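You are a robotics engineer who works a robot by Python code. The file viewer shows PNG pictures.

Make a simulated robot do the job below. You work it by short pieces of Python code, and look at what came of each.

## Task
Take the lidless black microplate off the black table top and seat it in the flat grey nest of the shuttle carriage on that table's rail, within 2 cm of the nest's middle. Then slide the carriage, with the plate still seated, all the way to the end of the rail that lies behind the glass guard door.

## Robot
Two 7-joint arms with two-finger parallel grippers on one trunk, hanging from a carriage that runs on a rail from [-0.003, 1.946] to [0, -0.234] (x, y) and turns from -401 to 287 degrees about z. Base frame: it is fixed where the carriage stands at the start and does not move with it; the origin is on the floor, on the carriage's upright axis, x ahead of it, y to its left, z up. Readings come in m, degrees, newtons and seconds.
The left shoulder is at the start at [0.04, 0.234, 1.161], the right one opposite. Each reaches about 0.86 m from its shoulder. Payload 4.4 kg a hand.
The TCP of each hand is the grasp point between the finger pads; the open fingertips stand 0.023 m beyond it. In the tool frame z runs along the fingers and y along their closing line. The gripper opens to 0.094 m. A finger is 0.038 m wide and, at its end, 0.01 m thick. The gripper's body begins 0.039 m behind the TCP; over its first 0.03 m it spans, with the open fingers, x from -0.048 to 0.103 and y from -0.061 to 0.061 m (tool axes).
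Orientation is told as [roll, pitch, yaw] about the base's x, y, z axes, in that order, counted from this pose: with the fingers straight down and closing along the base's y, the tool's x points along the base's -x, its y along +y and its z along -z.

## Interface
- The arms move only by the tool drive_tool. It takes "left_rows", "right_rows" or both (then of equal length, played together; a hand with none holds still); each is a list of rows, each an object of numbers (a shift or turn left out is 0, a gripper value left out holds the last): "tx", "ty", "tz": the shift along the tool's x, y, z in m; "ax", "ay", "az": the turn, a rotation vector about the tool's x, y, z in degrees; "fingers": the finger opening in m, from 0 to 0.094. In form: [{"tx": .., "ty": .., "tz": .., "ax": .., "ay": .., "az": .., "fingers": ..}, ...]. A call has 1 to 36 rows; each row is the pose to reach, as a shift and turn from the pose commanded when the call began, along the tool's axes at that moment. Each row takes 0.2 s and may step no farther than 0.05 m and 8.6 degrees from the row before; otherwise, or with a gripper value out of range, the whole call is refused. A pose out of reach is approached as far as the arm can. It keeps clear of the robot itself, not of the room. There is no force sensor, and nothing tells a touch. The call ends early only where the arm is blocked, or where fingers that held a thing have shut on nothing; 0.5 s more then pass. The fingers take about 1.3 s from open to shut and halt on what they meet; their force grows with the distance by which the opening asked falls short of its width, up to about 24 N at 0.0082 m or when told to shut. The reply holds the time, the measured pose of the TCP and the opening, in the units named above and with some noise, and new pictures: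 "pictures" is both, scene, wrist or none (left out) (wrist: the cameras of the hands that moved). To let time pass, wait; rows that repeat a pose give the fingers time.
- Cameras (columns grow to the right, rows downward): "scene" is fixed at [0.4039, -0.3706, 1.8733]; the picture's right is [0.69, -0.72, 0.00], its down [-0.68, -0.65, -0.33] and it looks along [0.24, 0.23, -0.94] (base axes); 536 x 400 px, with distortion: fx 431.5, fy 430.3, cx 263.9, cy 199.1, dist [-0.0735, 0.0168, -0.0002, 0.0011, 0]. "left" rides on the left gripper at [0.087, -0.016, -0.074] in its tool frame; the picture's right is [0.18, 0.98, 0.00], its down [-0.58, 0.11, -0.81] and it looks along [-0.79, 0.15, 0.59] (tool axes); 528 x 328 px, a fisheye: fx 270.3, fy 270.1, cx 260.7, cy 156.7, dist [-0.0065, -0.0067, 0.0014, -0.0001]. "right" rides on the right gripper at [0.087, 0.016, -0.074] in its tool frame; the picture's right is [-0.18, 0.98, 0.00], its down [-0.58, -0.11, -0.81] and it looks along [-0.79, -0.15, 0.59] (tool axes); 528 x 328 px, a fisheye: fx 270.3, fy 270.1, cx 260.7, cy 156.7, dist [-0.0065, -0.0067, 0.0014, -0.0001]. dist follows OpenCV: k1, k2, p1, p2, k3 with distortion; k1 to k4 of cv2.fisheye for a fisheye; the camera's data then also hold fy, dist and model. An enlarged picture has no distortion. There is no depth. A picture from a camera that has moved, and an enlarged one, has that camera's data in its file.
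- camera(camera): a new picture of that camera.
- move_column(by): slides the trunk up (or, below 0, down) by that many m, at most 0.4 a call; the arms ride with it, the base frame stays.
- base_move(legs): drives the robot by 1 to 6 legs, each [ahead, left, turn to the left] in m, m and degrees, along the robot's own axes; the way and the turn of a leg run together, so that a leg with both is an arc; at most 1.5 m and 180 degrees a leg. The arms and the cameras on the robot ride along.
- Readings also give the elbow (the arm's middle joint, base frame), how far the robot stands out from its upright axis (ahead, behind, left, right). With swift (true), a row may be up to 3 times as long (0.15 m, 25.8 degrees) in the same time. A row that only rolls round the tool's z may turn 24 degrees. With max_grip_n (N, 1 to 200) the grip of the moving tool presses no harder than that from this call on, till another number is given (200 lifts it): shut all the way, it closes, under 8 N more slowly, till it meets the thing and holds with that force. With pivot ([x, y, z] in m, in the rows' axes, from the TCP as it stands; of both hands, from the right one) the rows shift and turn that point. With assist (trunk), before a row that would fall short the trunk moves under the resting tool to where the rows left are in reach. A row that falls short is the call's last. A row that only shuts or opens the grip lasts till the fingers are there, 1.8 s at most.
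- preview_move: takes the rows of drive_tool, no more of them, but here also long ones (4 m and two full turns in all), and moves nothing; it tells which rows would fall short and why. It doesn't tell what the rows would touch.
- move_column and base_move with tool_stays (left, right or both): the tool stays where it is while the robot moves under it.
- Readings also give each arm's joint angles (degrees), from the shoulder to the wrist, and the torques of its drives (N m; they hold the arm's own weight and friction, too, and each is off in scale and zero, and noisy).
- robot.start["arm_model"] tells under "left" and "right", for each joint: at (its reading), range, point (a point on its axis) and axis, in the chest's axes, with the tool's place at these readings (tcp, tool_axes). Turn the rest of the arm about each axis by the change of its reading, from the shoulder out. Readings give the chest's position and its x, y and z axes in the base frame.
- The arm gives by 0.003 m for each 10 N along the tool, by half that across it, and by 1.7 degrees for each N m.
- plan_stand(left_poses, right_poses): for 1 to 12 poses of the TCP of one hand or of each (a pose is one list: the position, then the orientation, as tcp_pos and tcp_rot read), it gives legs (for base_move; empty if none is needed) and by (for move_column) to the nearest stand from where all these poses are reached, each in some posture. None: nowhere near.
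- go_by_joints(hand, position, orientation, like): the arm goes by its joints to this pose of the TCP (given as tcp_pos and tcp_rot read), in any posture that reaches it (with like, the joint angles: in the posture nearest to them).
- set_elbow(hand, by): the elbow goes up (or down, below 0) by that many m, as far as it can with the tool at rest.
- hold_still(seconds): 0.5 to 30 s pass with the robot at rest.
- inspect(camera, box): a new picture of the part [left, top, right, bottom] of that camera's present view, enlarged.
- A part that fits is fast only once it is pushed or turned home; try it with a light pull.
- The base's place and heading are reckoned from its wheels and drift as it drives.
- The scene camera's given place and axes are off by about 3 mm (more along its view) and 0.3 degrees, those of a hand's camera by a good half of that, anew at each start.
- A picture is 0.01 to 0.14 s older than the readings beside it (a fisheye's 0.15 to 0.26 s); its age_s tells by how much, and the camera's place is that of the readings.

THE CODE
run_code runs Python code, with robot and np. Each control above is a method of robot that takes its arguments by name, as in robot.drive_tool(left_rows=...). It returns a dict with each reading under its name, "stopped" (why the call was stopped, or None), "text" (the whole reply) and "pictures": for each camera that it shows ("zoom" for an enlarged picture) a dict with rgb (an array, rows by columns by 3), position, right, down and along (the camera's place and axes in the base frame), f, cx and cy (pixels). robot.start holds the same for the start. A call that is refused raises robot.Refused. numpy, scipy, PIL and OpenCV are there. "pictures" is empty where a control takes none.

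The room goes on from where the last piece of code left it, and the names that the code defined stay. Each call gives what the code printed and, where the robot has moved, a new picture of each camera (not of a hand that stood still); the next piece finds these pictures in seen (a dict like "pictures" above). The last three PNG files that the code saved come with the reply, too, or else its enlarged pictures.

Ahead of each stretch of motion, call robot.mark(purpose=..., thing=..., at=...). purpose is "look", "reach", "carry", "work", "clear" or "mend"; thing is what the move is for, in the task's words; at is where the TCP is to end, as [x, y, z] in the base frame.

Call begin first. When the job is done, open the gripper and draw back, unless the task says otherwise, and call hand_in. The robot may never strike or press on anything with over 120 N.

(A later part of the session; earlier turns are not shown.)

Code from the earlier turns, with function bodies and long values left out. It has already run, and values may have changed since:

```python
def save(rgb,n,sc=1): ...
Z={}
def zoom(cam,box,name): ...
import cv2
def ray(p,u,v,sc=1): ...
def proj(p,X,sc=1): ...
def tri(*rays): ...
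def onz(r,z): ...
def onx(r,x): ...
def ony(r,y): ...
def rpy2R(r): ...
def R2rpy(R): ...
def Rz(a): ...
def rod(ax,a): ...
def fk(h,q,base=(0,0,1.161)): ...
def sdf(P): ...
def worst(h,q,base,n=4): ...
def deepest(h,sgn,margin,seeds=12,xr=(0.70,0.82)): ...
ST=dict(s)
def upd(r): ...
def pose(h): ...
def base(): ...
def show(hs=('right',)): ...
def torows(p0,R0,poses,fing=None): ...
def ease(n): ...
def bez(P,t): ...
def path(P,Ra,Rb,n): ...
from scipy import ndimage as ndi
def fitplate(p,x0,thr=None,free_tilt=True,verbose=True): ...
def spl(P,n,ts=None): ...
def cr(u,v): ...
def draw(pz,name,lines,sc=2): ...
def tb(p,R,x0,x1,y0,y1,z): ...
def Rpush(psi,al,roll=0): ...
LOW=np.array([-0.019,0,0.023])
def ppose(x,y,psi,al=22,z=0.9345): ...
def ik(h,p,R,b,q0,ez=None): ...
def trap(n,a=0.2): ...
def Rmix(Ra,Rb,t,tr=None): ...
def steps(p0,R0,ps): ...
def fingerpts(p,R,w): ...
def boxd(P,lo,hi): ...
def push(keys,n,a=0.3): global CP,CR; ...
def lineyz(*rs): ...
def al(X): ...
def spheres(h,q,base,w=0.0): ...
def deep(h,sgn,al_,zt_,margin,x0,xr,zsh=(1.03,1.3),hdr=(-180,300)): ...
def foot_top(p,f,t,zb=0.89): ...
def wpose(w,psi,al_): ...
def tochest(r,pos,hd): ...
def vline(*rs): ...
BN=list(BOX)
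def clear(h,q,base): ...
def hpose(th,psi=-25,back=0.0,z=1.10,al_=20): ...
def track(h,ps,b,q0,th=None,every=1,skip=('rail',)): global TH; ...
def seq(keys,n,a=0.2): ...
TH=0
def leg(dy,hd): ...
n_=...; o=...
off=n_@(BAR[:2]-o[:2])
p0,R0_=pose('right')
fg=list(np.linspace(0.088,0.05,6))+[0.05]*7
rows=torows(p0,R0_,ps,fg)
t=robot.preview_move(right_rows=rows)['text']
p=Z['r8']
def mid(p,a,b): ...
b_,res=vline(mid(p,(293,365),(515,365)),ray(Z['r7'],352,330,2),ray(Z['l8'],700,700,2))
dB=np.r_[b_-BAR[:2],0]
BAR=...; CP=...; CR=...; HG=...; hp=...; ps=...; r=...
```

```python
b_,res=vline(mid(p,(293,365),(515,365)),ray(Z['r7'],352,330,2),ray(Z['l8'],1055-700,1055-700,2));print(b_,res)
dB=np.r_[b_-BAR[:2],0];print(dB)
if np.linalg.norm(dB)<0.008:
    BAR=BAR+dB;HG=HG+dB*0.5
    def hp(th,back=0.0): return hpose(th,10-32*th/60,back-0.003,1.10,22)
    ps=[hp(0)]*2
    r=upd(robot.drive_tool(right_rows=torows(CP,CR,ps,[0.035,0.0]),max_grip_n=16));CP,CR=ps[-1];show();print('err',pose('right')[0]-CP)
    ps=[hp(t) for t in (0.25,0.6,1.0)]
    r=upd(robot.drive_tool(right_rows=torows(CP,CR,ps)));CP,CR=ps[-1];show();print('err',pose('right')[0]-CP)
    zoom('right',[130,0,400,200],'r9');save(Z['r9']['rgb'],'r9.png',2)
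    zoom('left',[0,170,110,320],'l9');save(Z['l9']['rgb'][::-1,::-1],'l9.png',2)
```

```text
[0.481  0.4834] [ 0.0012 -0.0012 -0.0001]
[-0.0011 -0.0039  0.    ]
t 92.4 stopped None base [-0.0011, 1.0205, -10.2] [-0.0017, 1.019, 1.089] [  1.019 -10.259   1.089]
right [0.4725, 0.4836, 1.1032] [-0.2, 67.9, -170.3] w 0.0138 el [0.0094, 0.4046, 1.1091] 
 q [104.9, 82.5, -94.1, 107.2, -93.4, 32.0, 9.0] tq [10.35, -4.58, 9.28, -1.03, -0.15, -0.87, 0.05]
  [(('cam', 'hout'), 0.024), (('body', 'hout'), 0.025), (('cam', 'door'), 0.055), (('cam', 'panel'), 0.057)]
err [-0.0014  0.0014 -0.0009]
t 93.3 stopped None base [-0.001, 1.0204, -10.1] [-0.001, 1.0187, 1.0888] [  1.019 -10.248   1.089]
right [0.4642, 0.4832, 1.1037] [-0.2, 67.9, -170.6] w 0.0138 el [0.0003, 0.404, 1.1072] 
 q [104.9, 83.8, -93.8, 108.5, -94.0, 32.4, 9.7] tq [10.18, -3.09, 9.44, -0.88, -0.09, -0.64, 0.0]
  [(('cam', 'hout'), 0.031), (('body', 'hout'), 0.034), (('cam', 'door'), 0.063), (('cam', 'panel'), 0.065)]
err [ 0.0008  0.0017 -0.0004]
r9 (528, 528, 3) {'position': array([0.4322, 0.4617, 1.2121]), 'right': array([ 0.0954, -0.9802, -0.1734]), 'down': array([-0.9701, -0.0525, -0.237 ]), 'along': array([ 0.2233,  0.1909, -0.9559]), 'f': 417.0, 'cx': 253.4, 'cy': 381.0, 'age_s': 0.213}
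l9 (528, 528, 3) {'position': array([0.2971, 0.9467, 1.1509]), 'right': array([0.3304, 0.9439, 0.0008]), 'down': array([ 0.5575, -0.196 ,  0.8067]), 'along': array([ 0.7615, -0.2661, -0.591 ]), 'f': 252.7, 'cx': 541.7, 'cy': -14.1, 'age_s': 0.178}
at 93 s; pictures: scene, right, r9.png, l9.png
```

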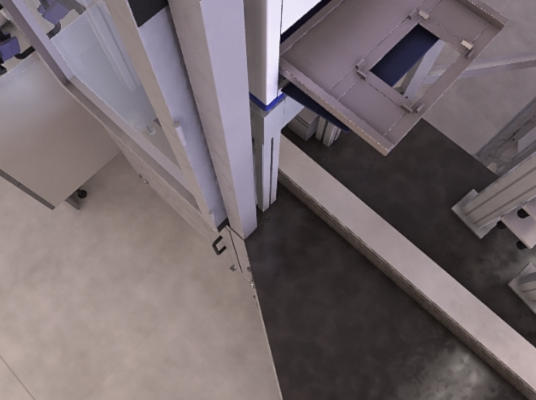

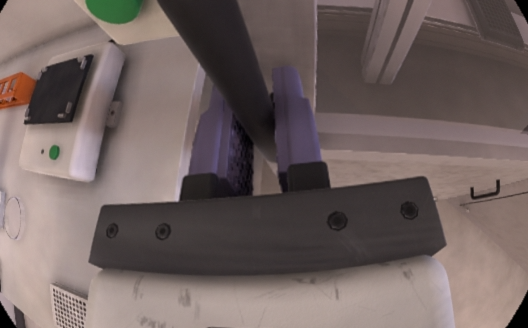

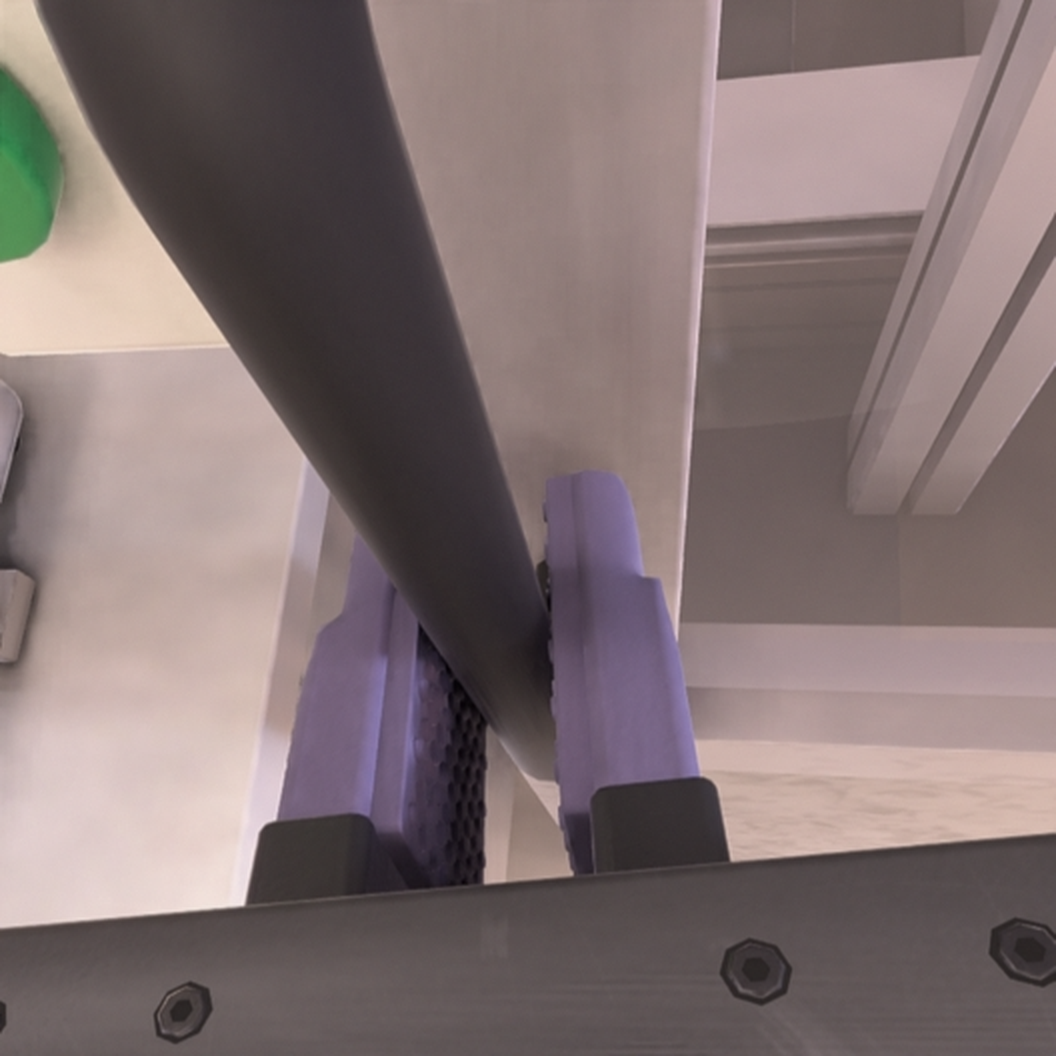

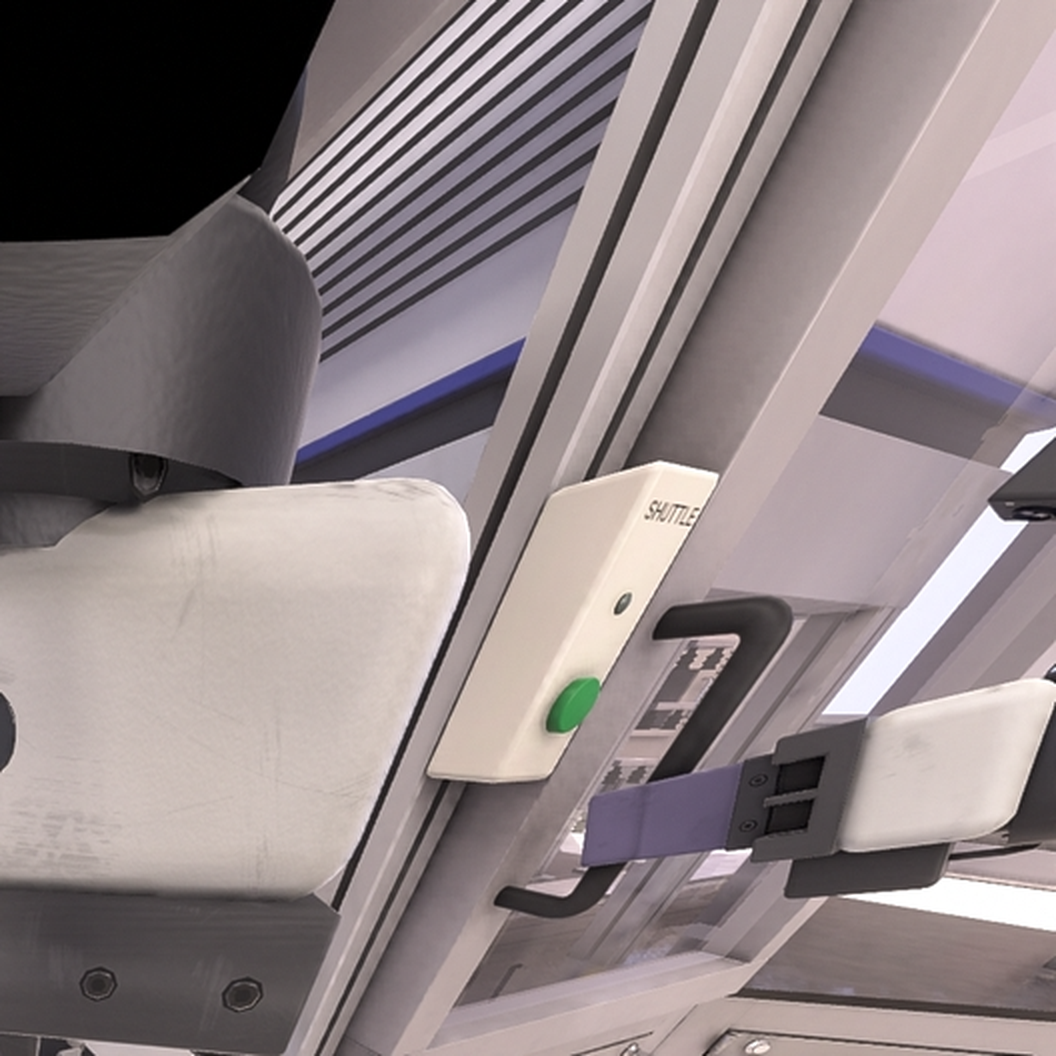

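```python
robot.mark(purpose='work',thing='glass guard door',at=[float(v) for v in hp(60)[0].round(3)])
def swing(a,b,n,**k):
    global CP,CR,TH
    ps=[hp(a+(b-a)*t) for t in trap(n,0.3)];rows=torows(CP,CR,ps)
    t=robot.preview_move(right_rows=rows)['text'];print(t,steps(CP,CR,ps))
    if not t.startswith('every'): return
    r=upd(robot.drive_tool(right_rows=rows,**k));CP,CR=ps[-1];TH=b;show();print('err',pose('right')[0]-CP)
swing(1,28,14,max_grip_n=10)
zoom('right',[130,0,400,200],'r10');save(Z['r10']['rgb'],'r10.png',1.5)
```

```text
every row is in reach (np.float64(0.028873666080760797), np.float64(1.4679611650485453))
t 96.3 stopped None base [-0.0011, 1.0205, -10.2] [-0.0021, 1.0194, 1.0894] [  1.019 -10.259   1.089]
right [0.1949, 0.3984, 1.1037] [0.8, 67.9, 175.9] w 0.0137 el [-0.23, 0.4954, 1.0128] 
 q [115.0, 125.1, -86.4, 124.9, -81.3, 50.3, -6.7] tq [-2.84, -8.76, 8.49, -0.69, -0.32, -1.22, 0.04]
  [(('body', 'hout'), 0.022), (('cam', 'hout'), 0.025), (('body', 'door'), 0.05), (('cam', 'door'), 0.059)]
err [-0.0013  0.0015 -0.0004]
r10 (528, 528, 3) {'position': array([0.1567, 0.3858, 1.2122]), 'right': array([-0.1508, -0.9745, -0.166 ]), 'down': array([-0.9535,  0.1878, -0.236 ]), 'along': array([ 0.2612,  0.1227, -0.9574]), 'f': 417.0, 'cx': 253.4, 'cy': 381.0, 'age_s': 0.206}
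at 96 s; pictures: scene, right, r10.png
```

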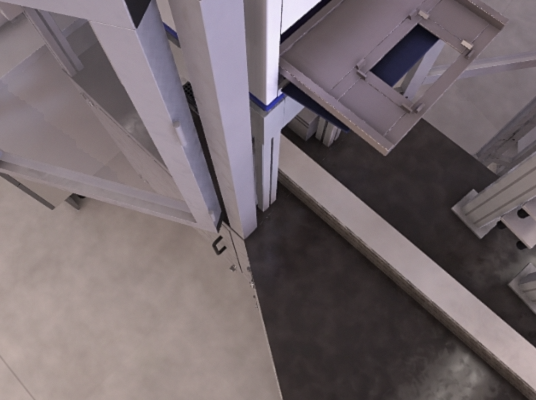

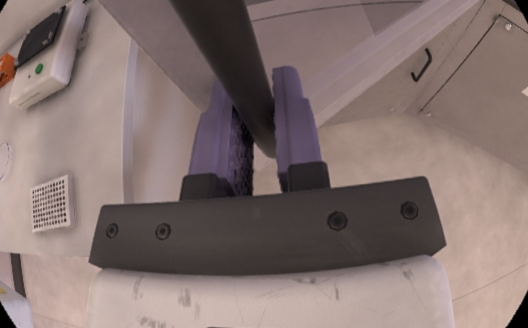

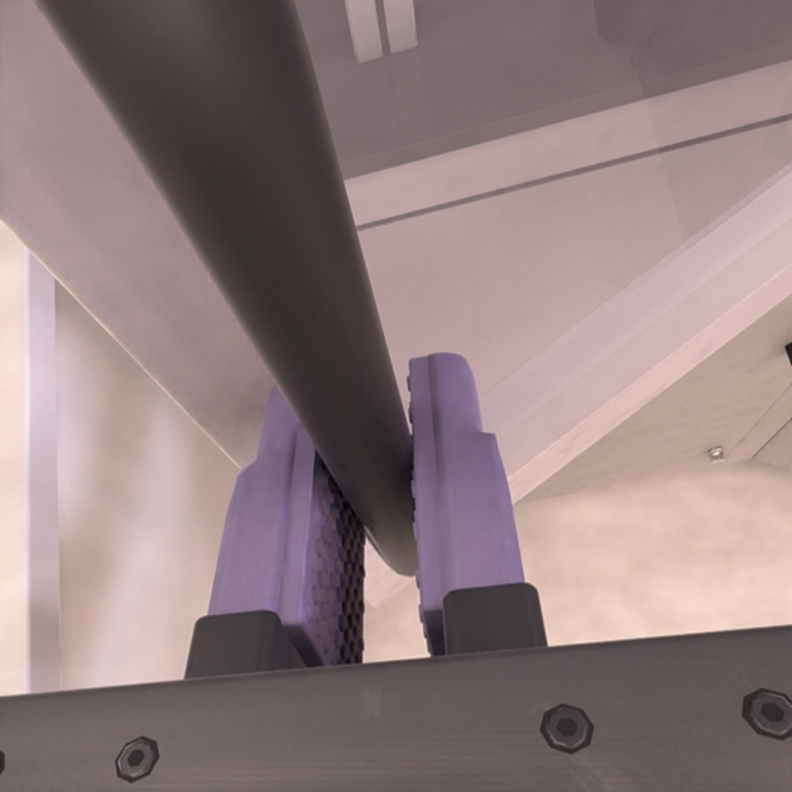

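```python
swing(28,60,16)
if not ST['stopped'] and TH==60:
    robot.mark(purpose='clear',thing='glass guard door',at=[float(v) for v in hp(60,0.06)[0].round(3)])
    r=upd(robot.drive_tool(right_rows=[{'fingers':0.034}]));show()
zoom('right',[130,0,400,200],'r11');save(Z['r11']['rgb'],'r11.png',1.5)
```

```text
every row is in reach (np.float64(0.029819896983627248), np.float64(1.5226765799256567))
t 100.3 stopped None base [-0.0011, 1.0204, -10.2] [-0.002, 1.0195, 1.0892] [  1.02  -10.265   1.089]
right [-0.0286, 0.1549, 1.1035] [1.2, 68.1, 159.1] w 0.0138 el [-0.2381, 0.4904, 1.0127] 
 q [115.7, 125.2, -73.8, 73.9, -69.5, 70.2, -44.7] tq [-6.18, -13.24, 8.71, 3.22, 1.07, -1.21, 0.36]
  [(('body', 'door'), 0.012), (('cam', 'hout'), 0.021), (('body', 'hout'), 0.021), (('cam', 'door'), 0.036)]
err [-0.001   0.0001 -0.0006]
t 102.3 stopped None base [-0.0011, 1.0204, -10.2] [-0.0019, 1.0189, 1.0892] [  1.019 -10.259   1.089]
right [-0.0279, 0.1546, 1.104] [0.1, 67.9, 158.2] w 0.0339 el [-0.2373, 0.4922, 1.0155] 
 q [115.4, 125.0, -73.7, 73.7, -69.4, 70.4, -44.4] tq [-5.35, -10.77, 6.89, 3.65, 0.72, -0.81, -0.1]
  [(('body', 'door'), 0.011), (('body', 'hout'), 0.02), (('cam', 'hout'), 0.02), (('cam', 'door'), 0.036)]
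r11 (528, 528, 3) {'position': array([-0.0669,  0.1533,  1.2121]), 'right': array([-0.4307, -0.8863, -0.1706]), 'down': array([-0.8558,  0.461 , -0.2347]), 'along': array([ 0.2866,  0.0449, -0.957 ]), 'f': 417.0, 'cx': 253.4, 'cy': 381.0, 'age_s': 0.224}
at 102 s; pictures: scene, right, r11.png
```

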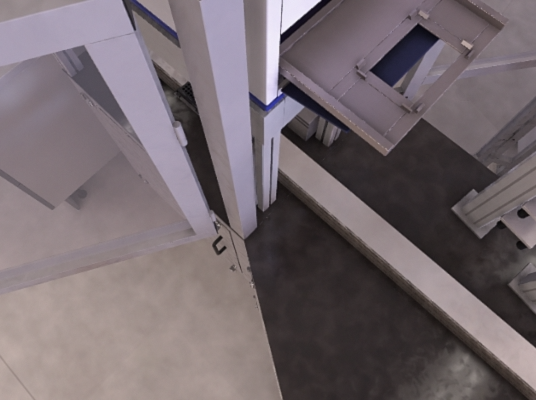

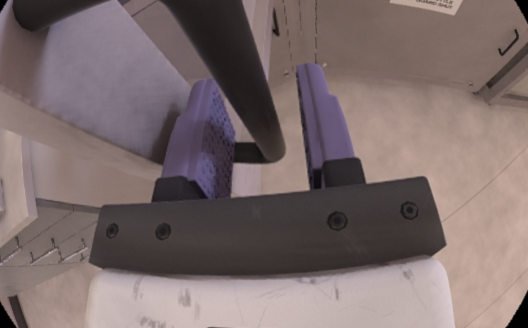

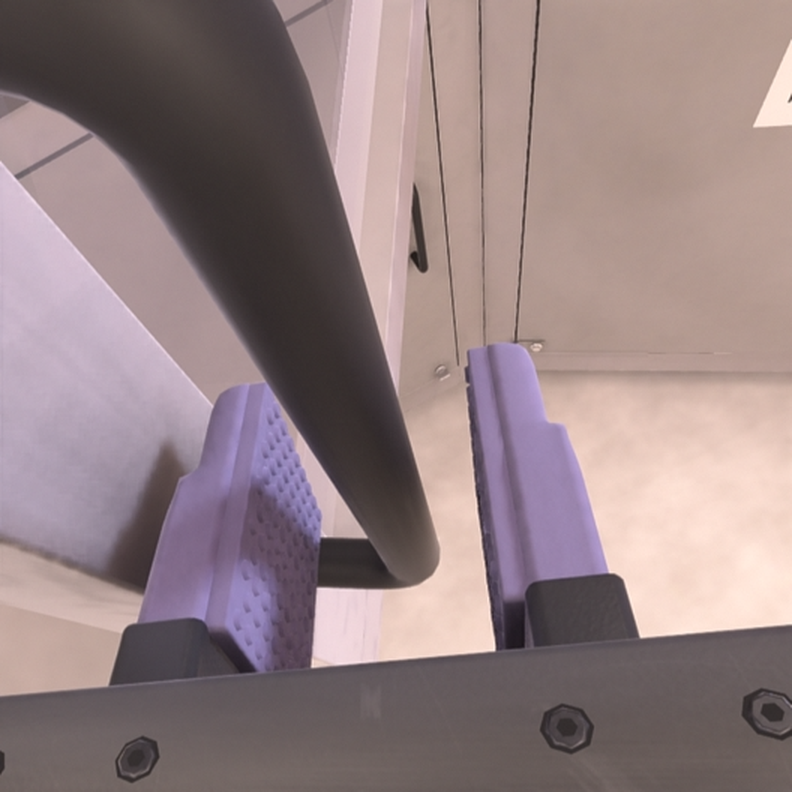

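```python
OPENP=pose('right');R11=Z['r11']
def fingclear(ps,ws):
    m=[]
    for (p,R),w in zip(ps,ws):
        F=fingerpts(p,R,w);D=sdf(F);D2=sdf((F-HG)@Rz(TH)+HG)
        for n in('door','hout','hin'): D[:,BN.index(n)]=D2[:,BN.index(n)]
        j=D.min(0).argmin();m.append((BN[j],round(float(D.min()),3)))
    return m
KA=[(*hp(60)[0],-22,22),(*hp(60,0.055)[0],-22,22),(-0.072,0.25,1.10,-25,22),(0.04,0.325,1.10,-26,22),(0.3,0.325,1.07,-30,23),(0.59,0.235,1.03,-40,24)]
ps=seq(KA,28);fg=[0.034]*5+list(np.linspace(0.03,0,6))+[0]*17
q,mn=track('right',ps,base(),ST['right_joint angles'],every=4);print(fingclear(ps,[0.034]*28))
rows=torows(CP,CR,ps,fg);t=robot.preview_move(right_rows=rows)['text'];print(t,steps(CP,CR,ps))
if t.startswith('every') and min(x[1] for x in fingclear(ps,[0.034]*28)[3:])>0.012:
    robot.mark(purpose='reach',thing='shuttle carriage',at=[0.731,0.082,0.962])
    r=upd(robot.drive_tool(right_rows=rows));CP,CR=ps[-1];show();print('err',pose('right')[0]-CP)
    zoom('right',[100,0,440,215],'r12');save(Z['r12']['rgb'],'r12.png',2)
```

```text
0 [-0.032  0.155  1.104] [115. 125. -73.  73. -69.  71. -45.] 0.0 el [-0.235  0.495  1.015] [(('body', 'door'), 0.016), (('cam', 'hout'), 0.025)]
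4 [-0.077  0.201  1.103] [115. 134. -70.  83. -68.  73. -42.] 0.0 el [-0.271  0.535  0.996] [(('cam', 'door'), 0.069), (('body', 'door'), 0.076)]
8 [0.009 0.319 1.1  ] [122. 142. -75. 117. -83.  66. -14.] 0.0 el [-0.283  0.575  0.947] [(('cam', 'hin'), 0.065), (('body', 'door'), 0.066)]
12 [0.156 0.325 1.091] [ 122.  128.  -90.  123. -105.   56.   11.] 0.0 el [-0.231  0.504  0.978] [(('body', 'hin'), 0.071), (('wrist', 'hin'), 0.076)]
16 [0.307 0.325 1.069] [ 124.  108. -107.  116. -129.   50.   38.] 0.0 el [-0.132  0.433  1.034] [(('fore', 'hin'), 0.107), (('fore2', 'hin'), 0.11)]
20 [0.448 0.297 1.051] [ 118.   84. -116.   96. -139.   42.   60.] 0.0 el [-0.001  0.406  1.109] [(('fore2', 'hin'), 0.085), (('elbow', 'hin'), 0.093)]
24 [0.563 0.248 1.034] [ 107.   61. -118.   63. -132.   31.   62.] 0.0 el [0.137 0.435 1.135] [(('body', 'leg3'), 0.073), (('cam', 'top'), 0.107)]
27 [0.59  0.235 1.03 ] [ 104.   55. -118.   51. -125.   27.   58.] 0.0 el [0.176 0.453 1.131] [(('body', 'leg3'), 0.065), (('flange', 'leg3'), 0.087)]
[('hout', -0.006), ('hout', -0.007), ('hout', 0.007), ('door', 0.017), ('door', 0.02), ('door', 0.032), ('door', 0.036), ('door', 0.033), ('hin', 0.02), ('hin', 0.037), ('hin', 0.053), ('hin', 0.071), ('hin', 0.094), ('hin', 0.126), ('hin', 0.16), ('door', 0.194), ('door', 0.213), ('panel', 0.221), ('panel', 0.206), ('leg3', 0.18), ('leg3', 0.149), ('leg3', 0.121), ('leg3', 0.101), ('leg3', 0.093), ('leg3', 0.088), ('leg3', 0.084), ('leg3', 0.082), ('leg3', 0.081)]
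every row is in reach (np.float64(0.04474508052739068), np.float64(1.8168311363315002))
t 108.4 stopped None base [-0.001, 1.0204, -10.2] [-0.0019, 1.0189, 1.0897] [  1.019 -10.259   1.09 ]
right [0.5886, 0.236, 1.0296] [0.0, 66.0, 140.0] w 0.0 el [0.1729, 0.4493, 1.12] 
 q [100.0, 56.2, -109.8, 52.0, -127.3, 29.6, 55.1] tq [18.57, -2.69, 7.79, -1.84, -0.45, -0.67, 0.01]
  [(('body', 'leg3'), 0.064), (('flange', 'leg3'), 0.087), (('box', 'leg3'), 0.089), (('cam', 'top'), 0.09)]
err [-0.0014  0.001  -0.0004]
r12 (528, 528, 3) {'position': array([0.5521, 0.2451, 1.1392]), 'right': array([-0.6893, -0.7045, -0.169 ]), 'down': array([-0.675 ,  0.7092, -0.2036]), 'along': array([ 0.2633, -0.0264, -0.9644]), 'f': 306.8, 'cx': 243.2, 'cy': 348.2, 'age_s': 0.226}
at 108 s; pictures: scene, right, r12.png
```

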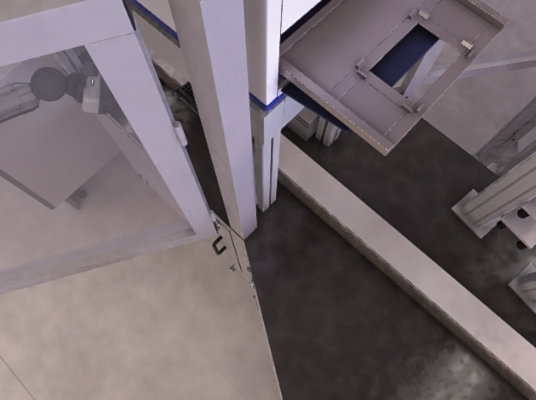

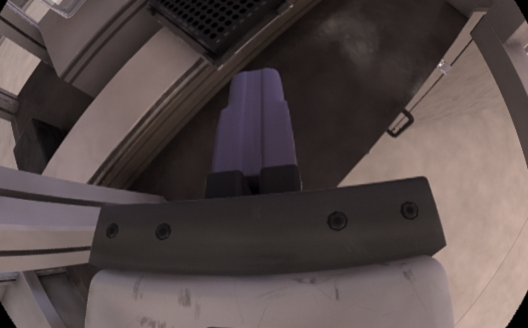

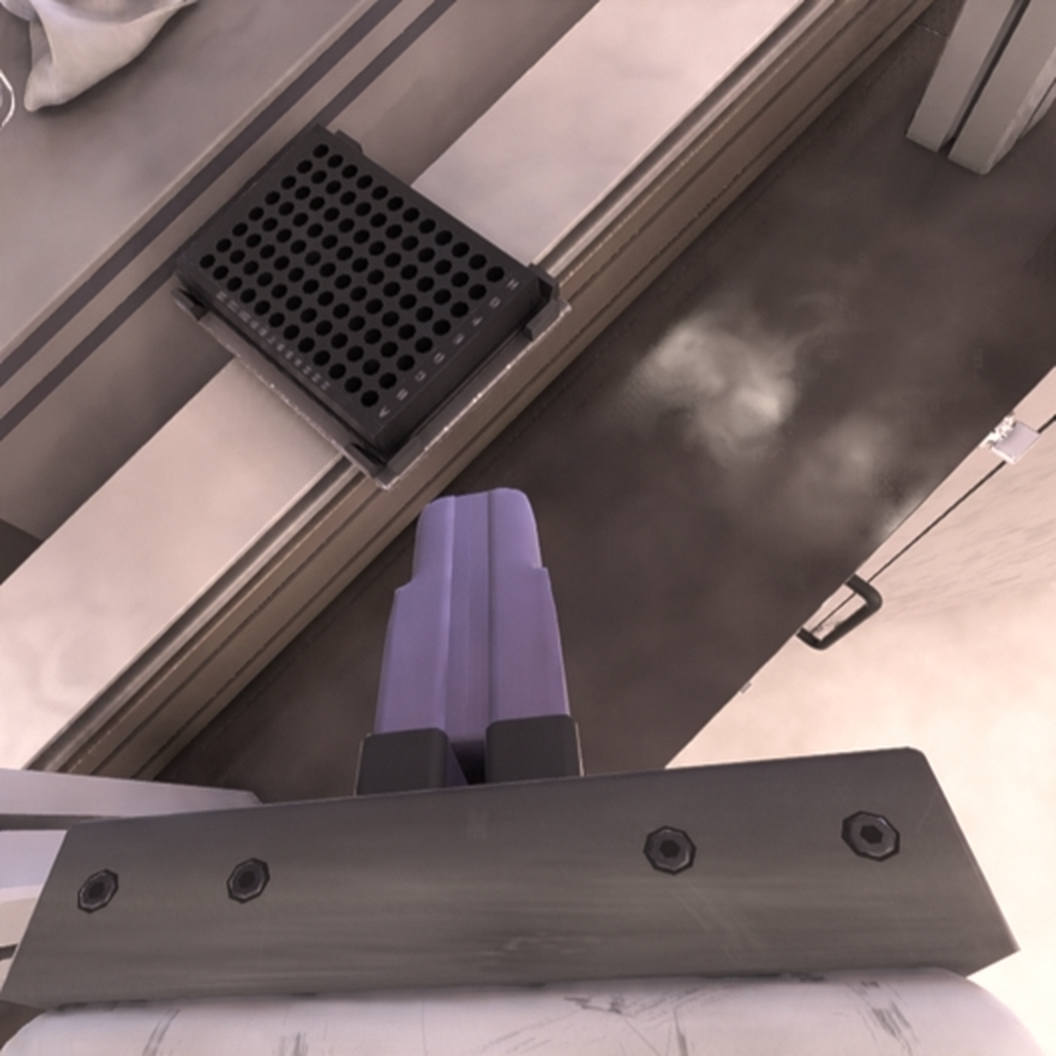

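```python
c=onz(ray(Z['r12'],496,274,2),0.958)+[0.0495,0.0315,0];xs=fitplate(Z['r12'],[*c,0,0,0.3])
r=upd(robot.base_move(legs=[[0,0,50]],tool_stays='right'));show(('right','left'))
b=base();w=[worst('right',ST['right_joint angles'],(y,b[1],b[2]),2) for y in np.linspace(b[0],0.78,6)];print(w)
if not r['stopped'] and min(x[0][1] for x in w)>0.03:
    r=upd(robot.base_move(legs=[leg(0.78-b[0],b[1])]));show(('right','left'))
zoom('right',[0,0,340,215],'r13');save(Z['r13']['rgb'],'r13.png',2)
```

```text
n 51 rms 0.13 [ 0.7578  0.163   0.9598  0.0285 -0.2776  0.3721]
t 115.9 stopped None base [-0.0005, 1.0201, 40.2] [-0.0018, 1.019, 1.089] [ 1.019 40.141  1.089]
right [0.5936, 0.2394, 1.0281] [-0.1, 66.1, 140.7] w 0.0 el [0.2076, 0.495, 1.0189] 
 q [109.4, 132.2, -82.5, 69.9, -129.1, 41.6, 19.8] tq [-9.32, -8.27, 7.95, 2.91, -0.09, -1.03, -0.04]
  [(('body', 'leg3'), 0.059), (('upper', 'rack'), 0.078), (('shoulder', 'rack'), 0.079), (('flange', 'leg3'), 0.082)]
left [0.3189, 1.2482, 1.0743] [0.0, 0.0, 20.5] w 0.0001 el [0.1168, 1.4991, 1.1789] 
 q [103.0, 13.2, -79.4, 107.5, 106.4, -98.9, 77.1] tq [19.67, -1.98, 8.85, -2.82, 0.19, 0.07, 0.06]
  [(('body', 'tubes'), 0.094), (('box', 'tubes'), 0.103), (('flange', 'tubes'), 0.139), (('wrist', 'shelf'), 0.155)]
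[[(('body', 'leg3'), 0.059), (('upper', 'rack'), 0.078)], [(('shoulder', 'rack'), 0.079), (('cam', 'top'), 0.087)], [(('shoulder', 'rack'), 0.079), (('cam', 'top'), 0.087)], [(('shoulder', 'rack'), 0.08), (('cam', 'top'), 0.087)], [(('cam', 'top'), 0.087), (('shoulder', 'rack'), 0.09)], [(('body', 'door'), 0.063), (('fore2', 'door'), 0.068)]]
t 118.3 stopped None base [-0.0019, 0.7799, 40.5] [-0.0009, 0.7819, 1.089] [ 0.782 40.498  1.089]
right [0.5994, 0.0073, 1.0281] [-0.1, 66.1, 141.0] w 0.0 el [0.2129, 0.2614, 1.0158] 
 q [109.4, 132.1, -82.5, 69.9, -129.2, 41.6, 19.8] tq [-9.4, -8.47, 8.37, 3.39, -0.21, -0.87, 0.02]
  [(('body', 'door'), 0.071), (('fore2', 'door'), 0.073), (('cam', 'door'), 0.077), (('wrist', 'door'), 0.077)]
left [0.3177, 1.0118, 1.0751] [0.0, 0.0, 20.8] w 0.0001 el [0.1121, 1.2618, 1.1794] 
 q [103.0, 13.2, -79.4, 107.5, 106.4, -98.9, 77.1] tq [18.78, -2.17, 9.11, -2.38, 0.2, 0.05, 0.12]
  [(('box', 'tubes'), 0.122), (('body', 'tubes'), 0.123), (('wrist', 'shelf'), 0.156), (('flange', 'tubes'), 0.159)]
r13 (528, 528, 3) {'position': array([0.5637, 0.0157, 1.1376]), 'right': array([-0.676 , -0.7173, -0.1687]), 'down': array([-0.688 ,  0.6964, -0.204 ]), 'along': array([ 0.2637, -0.0219, -0.9643]), 'f': 212.1, 'cx': 454.6, 'cy': 454.6, 'age_s': 0.209}
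at 118 s; pictures: scene, right, left, r13.png
```

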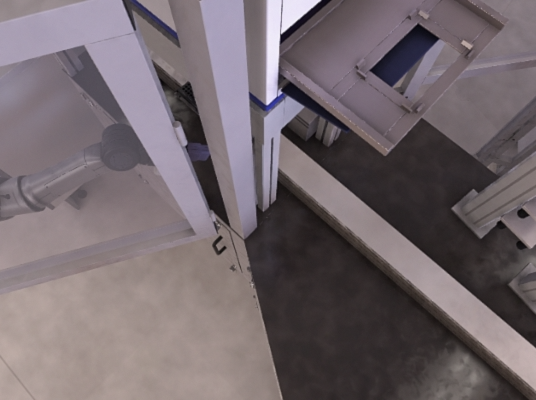

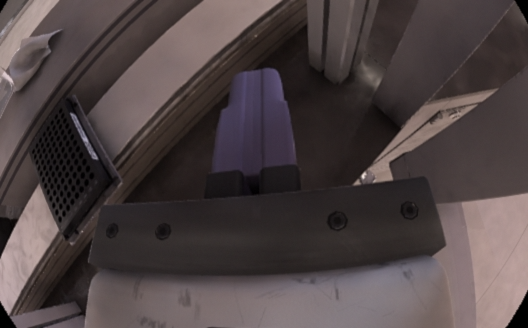

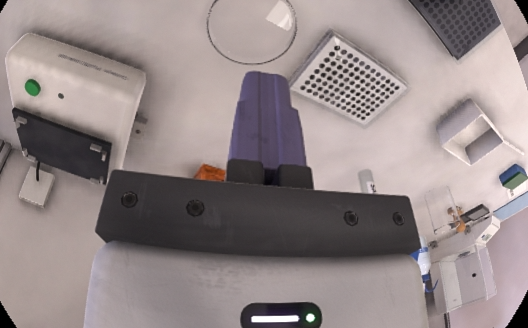

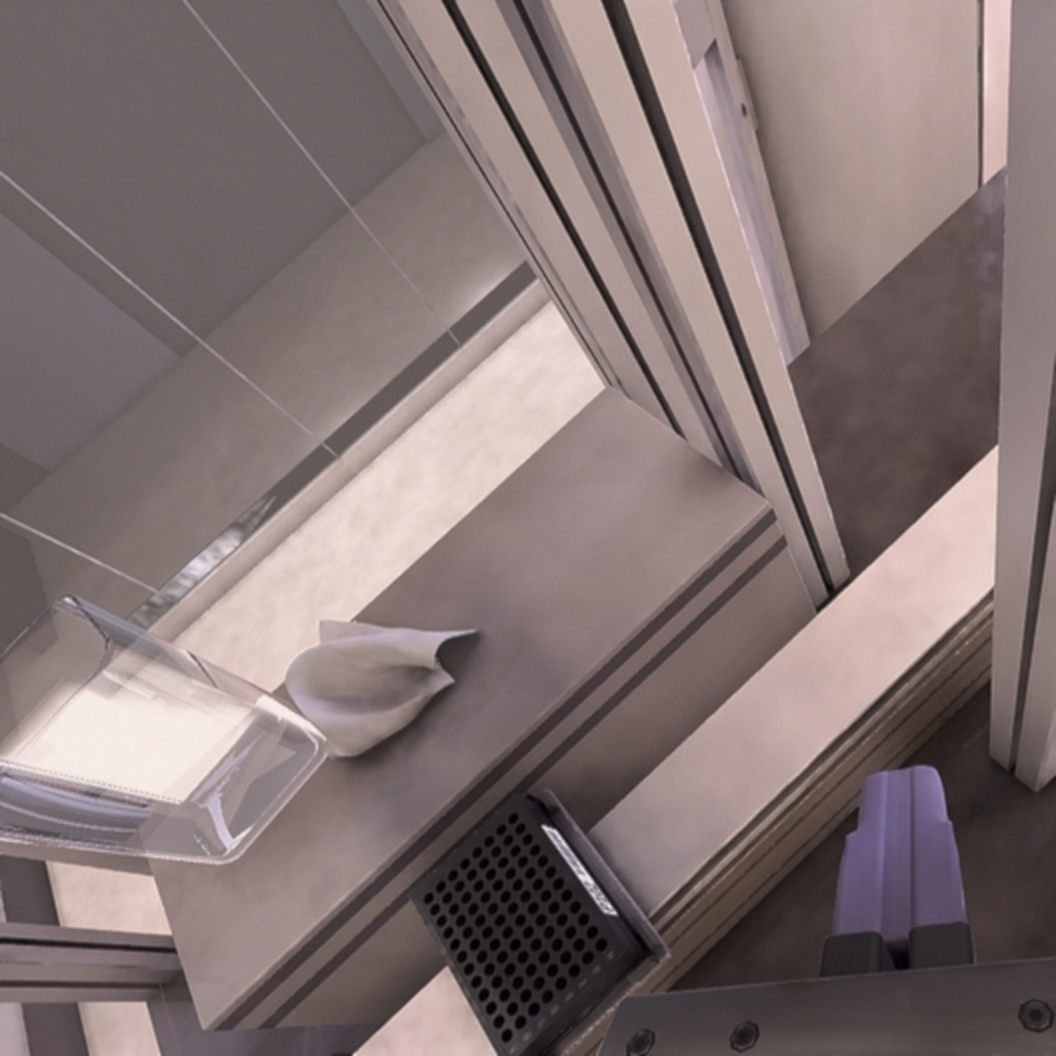

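```python
p0,R0_=pose('right');psi0=np.degrees(np.arctan2(R0_[1,2],R0_[0,2]))
def kk(x,y,psi,z): return (*ppose(x,y,psi,22,z)[0],psi,22)
ps=seq([(*p0,psi0,24),kk(0.69,0.045,-14,0.965),kk(0.724,0.075,-3,0.943),kk(0.729,0.088,0,0.9375)],12,0.3)
q,mn=track('right',ps,base(),ST['right_joint angles'],every=3,skip=())
print([boxd(np.r_[fingerpts(p,R,0.008),[p+R@[-0.027,y,-0.039] for y in(-0.045,0.045)]],[0.688,0.112,0.9],[0.83,0.212,0.958]).min().round(3) for p,R in ps])
rows=torows(p0,R0_,ps);t=robot.preview_move(right_rows=rows)['text'];print(t,steps(p0,R0_,ps))
if t.startswith('every') and mn>0.01:
    r=upd(robot.drive_tool(right_rows=rows));CP,CR=ps[-1];show();p1,R1=pose('right');print('err',p1-CP,'tip',p1+R1@LOW)
    zoom('right',[30,0,370,215],'r14');save(Z['r14']['rgb'],'r14.png',2)
```

```text
0 [0.602 0.008 1.027] [ 109.  132.  -83.   70. -128.   41.   19.] 0.0 el [0.212 0.262 1.017] [(('body', 'door'), 0.073), (('fore2', 'door'), 0.073)]
3 [0.634 0.023 1.013] [ 112.  129.  -85.   65. -113.   36.    1.] 0.0 el [0.231 0.265 1.012] [(('wrist', 'door'), 0.079), (('cam', 'top'), 0.081)]
6 [0.677 0.049 0.991] [122. 124. -87.  56. -94.  40. -29.] 0.0 el [0.274 0.278 0.993] [(('wrist', 'door'), 0.088), (('cam', 'top'), 0.09)]
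9 [0.711 0.078 0.968] [131. 120. -90.  47. -85.  47. -48.] 0.0 el [0.313 0.293 0.985] [(('body', 'rail'), 0.059), (('box', 'table'), 0.08)]
11 [0.715 0.088 0.964] [132. 120. -91.  48. -83.  48. -50.] 0.0 el [0.315 0.295 0.982] [(('body', 'rail'), 0.056), (('box', 'table'), 0.076)]
[np.float64(0.12), np.float64(0.114), np.float64(0.105), np.float64(0.092), np.float64(0.078), np.float64(0.065), np.float64(0.051), np.float64(0.038), np.float64(0.026), np.float64(0.018), np.float64(0.011), np.float64(0.009)]
every row is in reach (np.float64(0.019523056237474037), np.float64(4.795216953045247))
t 121.1 stopped None base [-0.0019, 0.7797, 40.5] [-0.0016, 0.7815, 1.0896] [ 0.782 40.498  1.09 ]
right [0.7134, 0.0873, 0.9635] [0.5, 68.1, -179.8] w 0.0 el [0.3094, 0.2896, 0.9896] 
 q [129.7, 119.8, -92.5, 47.7, -80.3, 46.1, -50.2] tq [-5.13, -17.18, 6.54, 4.7, 0.49, -0.61, 0.05]
  [(('body', 'rail'), 0.056), (('box', 'table'), 0.076), (('box', 'rail'), 0.078), (('body', 'table'), 0.088)]
err [-0.0014 -0.0007 -0.0002] tip [0.7277 0.0871 0.9373]
r14 (528, 528, 3) {'position': array([0.6757, 0.0717, 1.0718]), 'right': array([-0.0735, -0.9833, -0.1666]), 'down': array([-0.9644,  0.1125, -0.239 ]), 'along': array([ 0.2538,  0.1431, -0.9566]), 'f': 274.8, 'cx': 392.5, 'cy': 355.8, 'age_s': 0.23}
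at 121 s; pictures: scene, right, r14.png
```

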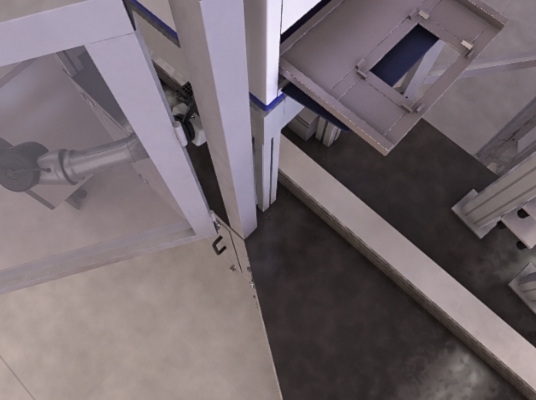

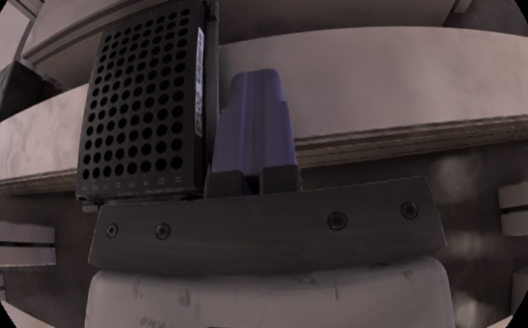

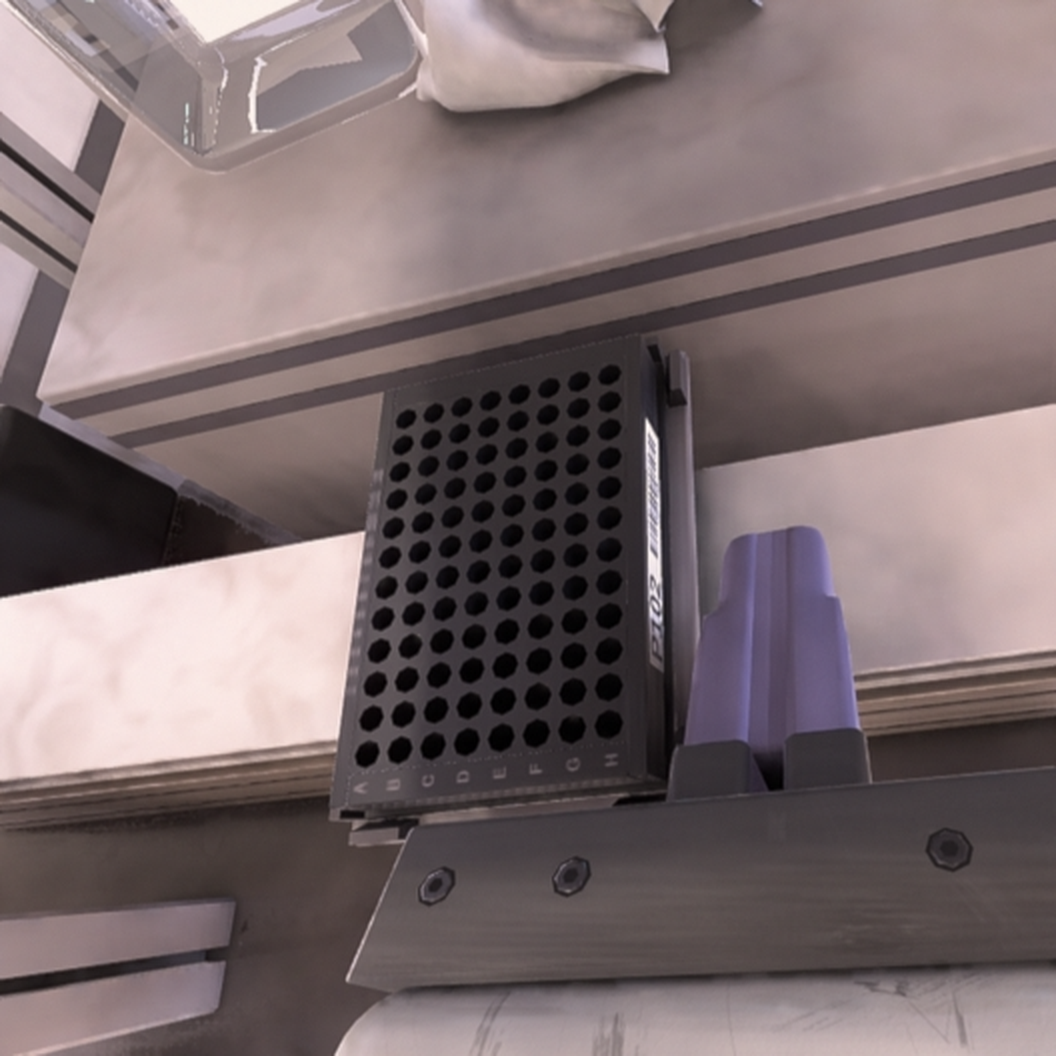

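```python
c=onz(ray(Z['r14'],609,724,2),0.958)+[0.0495,0.0315,0];xs=fitplate(Z['r14'],[*c,0,0,0.3])
print('leg3',[onz(ray(Z['r14'],*q,2),0.865) for q in [(236,900),(219,1010)]])
robot.mark(purpose='work',thing='shuttle carriage',at=[0.767,0.39,0.963])
KP=np.array([(0.729,0.088,0,0.9375),(0.731,0.11,5,0.937),(0.733,0.16,15,0.937),(0.737,0.22,32,0.937),(0.745,0.28,50,0.937),(0.755,0.33,64,0.937),(0.764,0.37,73,0.937),(0.77,0.405,78,0.937),(0.772,0.44,81,0.937)])
def pk(y): return ppose(np.interp(y,KP[:,1],KP[:,0]),y,np.interp(y,KP[:,1],KP[:,2]),22,np.interp(y,KP[:,1],KP[:,3]))
YC=0.088
def pushto(y,n):
    global CP,CR,YC
    ps=[pk(YC+(y-YC)*t) for t in trap(n,0.3)]
    r=upd(robot.drive_tool(right_rows=torows(CP,CR,ps)));CP,CR=ps[-1];YC=y
    p1,R1=pose('right');e=p1+R1@LOW-(CP+CR@LOW)
    print(round(y,3),'tip err',e.round(4),'el',ST['right_elbow'],'tq',ST['right_joint torques'],r['stopped'],[w for w in worst('right',ST['right_joint angles'],base(),8) if w[0][1]!='rail'][:2]);return e
def findplate(name,box=[60,0,400,215]):
    r=robot.inspect(camera='right',box=box);p=r['pictures']['zoom'];Z[name]=p;save(p['rgb'],name+'.png',2)
    g=cv2.cvtColor(np.asarray(p['rgb']).astype(np.uint8),cv2.COLOR_RGB2GRAY).astype(float);f=ndi.gaussian_filter(g,1.5)/(ndi.gaussian_filter(g,7)+3)
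    G=np.array([[(i-5.5)*0.009,(j-3.5)*0.009,0] for i in range(12) for j in range(8)]);best=(9,None)
    for y in np.arange(YC+0.01,YC+0.12,0.001):
        for x in np.arange(0.755,0.766,0.001):
            U=proj(p,G+[x,y,0.9585]);v=ndi.map_coordinates(f,[U[:,1],U[:,0]],order=1,cval=1).mean()
            if v<best[0]: best=(v,(x,y))
    return fitplate(p,[*best[1],0.9585,0,0,0.3])
pushto(0.195,8);xs=findplate('r15')
```

```text
n 96 rms 0.09 [ 0.7572  0.1616  0.9577  0.1239 -0.0359  0.3432]
leg3 [array([0.6751, 0.348 , 0.865 ]), array([0.632 , 0.3471, 0.865 ])]
0.195 tip err [-0.0012 -0.0015 -0.0005] el [0.3117, 0.2986, 0.9731] tq [-2.74, -19.09, 6.27, 4.25, 0.83, -0.16, 0.02] None [(('box', 'table'), 0.075), (('body', 'table'), 0.088)]
n 96 rms 0.09 [0.7579 0.2502 0.9582 0.5032 0.189  1.4238]
at 123 s; pictures: scene, right, r15.png
```

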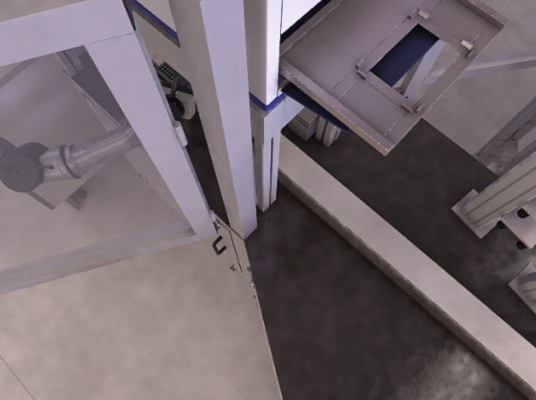

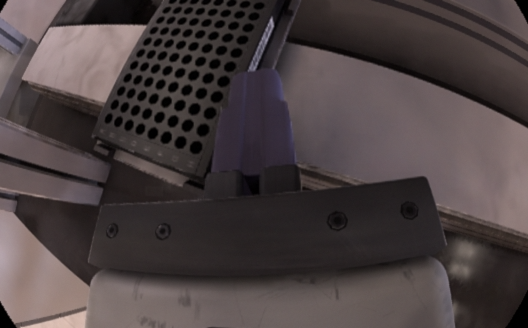

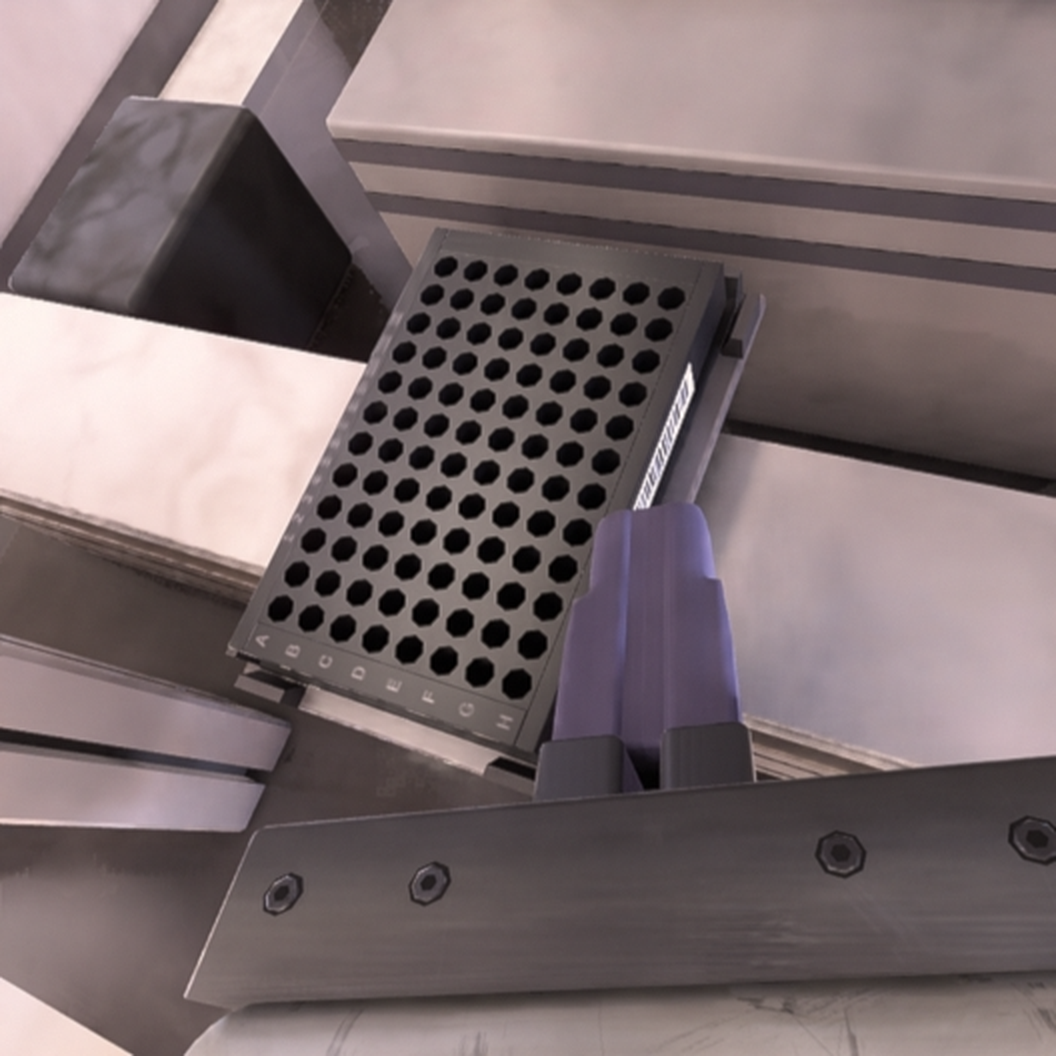

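```python
p=Z['r15']
a,b=[onz(ray(p,*q,2),0.931) for q in [(0,293),(1055,496)]];print(a,b,np.degrees(np.arctan2(b[0]-a[0],a[1]-b[1])))
a,b=[onz(ray(p,*q,2),0.942) for q in [(765,300),(697,500)]];print(a,b,np.degrees(np.arctan2(a[1]-b[1],a[0]-b[0])))
print('motor',[onz(ray(p,*q,2),0.925) for q in [(128,305),(248,108),(130,97)]],onz(ray(p,352,258,2),0.865))
zoom('right',[80,100,220,200],'r15b');save(Z['r15b']['rgb'],'r15b.png',2)
zoom('right',[220,0,320,70],'r15c');save(Z['r15c']['rgb'],'r15c.png',1.5)
q,mn=track('right',[pk(y) for y in np.arange(0.2,0.42,0.02)],base(),ST['right_joint angles'])
```

```text
[0.7902 0.4988 0.931 ] [0.7969 0.1216 0.931 ] 1.0111945320883062
[0.8276 0.2034 0.942 ] [0.7682 0.2007 0.942 ] 2.601522509532588
motor [array([0.8007, 0.4447, 0.925 ]), array([0.8984, 0.4444, 0.925 ]), array([0.8986, 0.512 , 0.925 ])] [0.8945 0.4399 0.865 ]
r15b (528, 528, 3) {'position': array([0.6957, 0.158 , 1.0714]), 'right': array([ 0.3503, -0.9206, -0.1723]), 'down': array([-0.9227, -0.3074, -0.2326]), 'along': array([ 0.1612,  0.2405, -0.9572]), 'f': 801.8, 'cx': 649.4, 'cy': 288.6, 'age_s': 0.219}
r15c (528, 528, 3) {'position': array([0.6957, 0.158 , 1.0714]), 'right': array([ 0.3503, -0.9206, -0.1723]), 'down': array([-0.9227, -0.3074, -0.2326]), 'along': array([ 0.1612,  0.2405, -0.9572]), 'f': 1238.1, 'cx': 213.4, 'cy': 885.3, 'age_s': 0.219}
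0 [0.723 0.194 0.963] [135. 121. -97.  56. -71.  63. -62.] 0.0 el [0.315 0.298 0.969] [(('box', 'table'), 0.075), (('body', 'table'), 0.088)]
1 [0.725 0.212 0.963] [136. 120. -98.  55. -68.  68. -65.] 0.0 el [0.322 0.301 0.97 ] [(('box', 'table'), 0.075), (('body', 'table'), 0.088)]
2 [0.728 0.231 0.963] [ 138.  118. -100.   53.  -66.   72.  -68.] 0.0 el [0.333 0.305 0.974] [(('box', 'table'), 0.075), (('body', 'table'), 0.088)]
3 [0.732 0.25  0.963] [ 140.  117. -103.   52.  -64.   76.  -71.] 0.0 el [0.344 0.309 0.978] [(('box', 'table'), 0.075), (('body', 'leg3'), 0.079)]
4 [0.736 0.269 0.963] [ 142.  115. -106.   50.  -61.   80.  -74.] 0.0 el [0.357 0.313 0.983] [(('body', 'leg3'), 0.065), (('box', 'table'), 0.075)]
5 [0.741 0.288 0.963] [ 144.  112. -110.   47.  -59.   84.  -77.] 0.0 el [0.37  0.319 0.989] [(('body', 'leg3'), 0.051), (('box', 'table'), 0.075)]
6 [0.746 0.308 0.963] [ 147.  110. -115.   45.  -56.   87.  -81.] 0.0 el [0.384 0.326 0.997] [(('body', 'leg3'), 0.039), (('cam', 'leg3'), 0.073)]
7 [0.752 0.327 0.963] [ 151.  108. -122.   43.  -53.   90.  -83.] 0.0 el [0.398 0.333 1.005] [(('body', 'leg3'), 0.029), (('cam', 'leg3'), 0.066)]
8 [0.757 0.347 0.963] [ 155.  105. -129.   41.  -50.   92.  -86.] 0.0 el [0.41  0.34  1.012] [(('body', 'leg3'), 0.026), (('box', 'leg3'), 0.061)]
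9 [0.762 0.366 0.963] [ 159.  104. -137.   40.  -46.   93.  -87.] 0.0 el [0.419 0.346 1.017] [(('body', 'leg3'), 0.027), (('box', 'leg3'), 0.053)]
10 [0.766 0.386 0.963] [ 162.  103. -143.   41.  -44.   93.  -88.] 0.0 el [0.426 0.351 1.02 ] [(('body', 'leg3'), 0.029), (('fore', 'leg3'), 0.042)]
at 123 s; pictures: r15b.png, r15c.png
```

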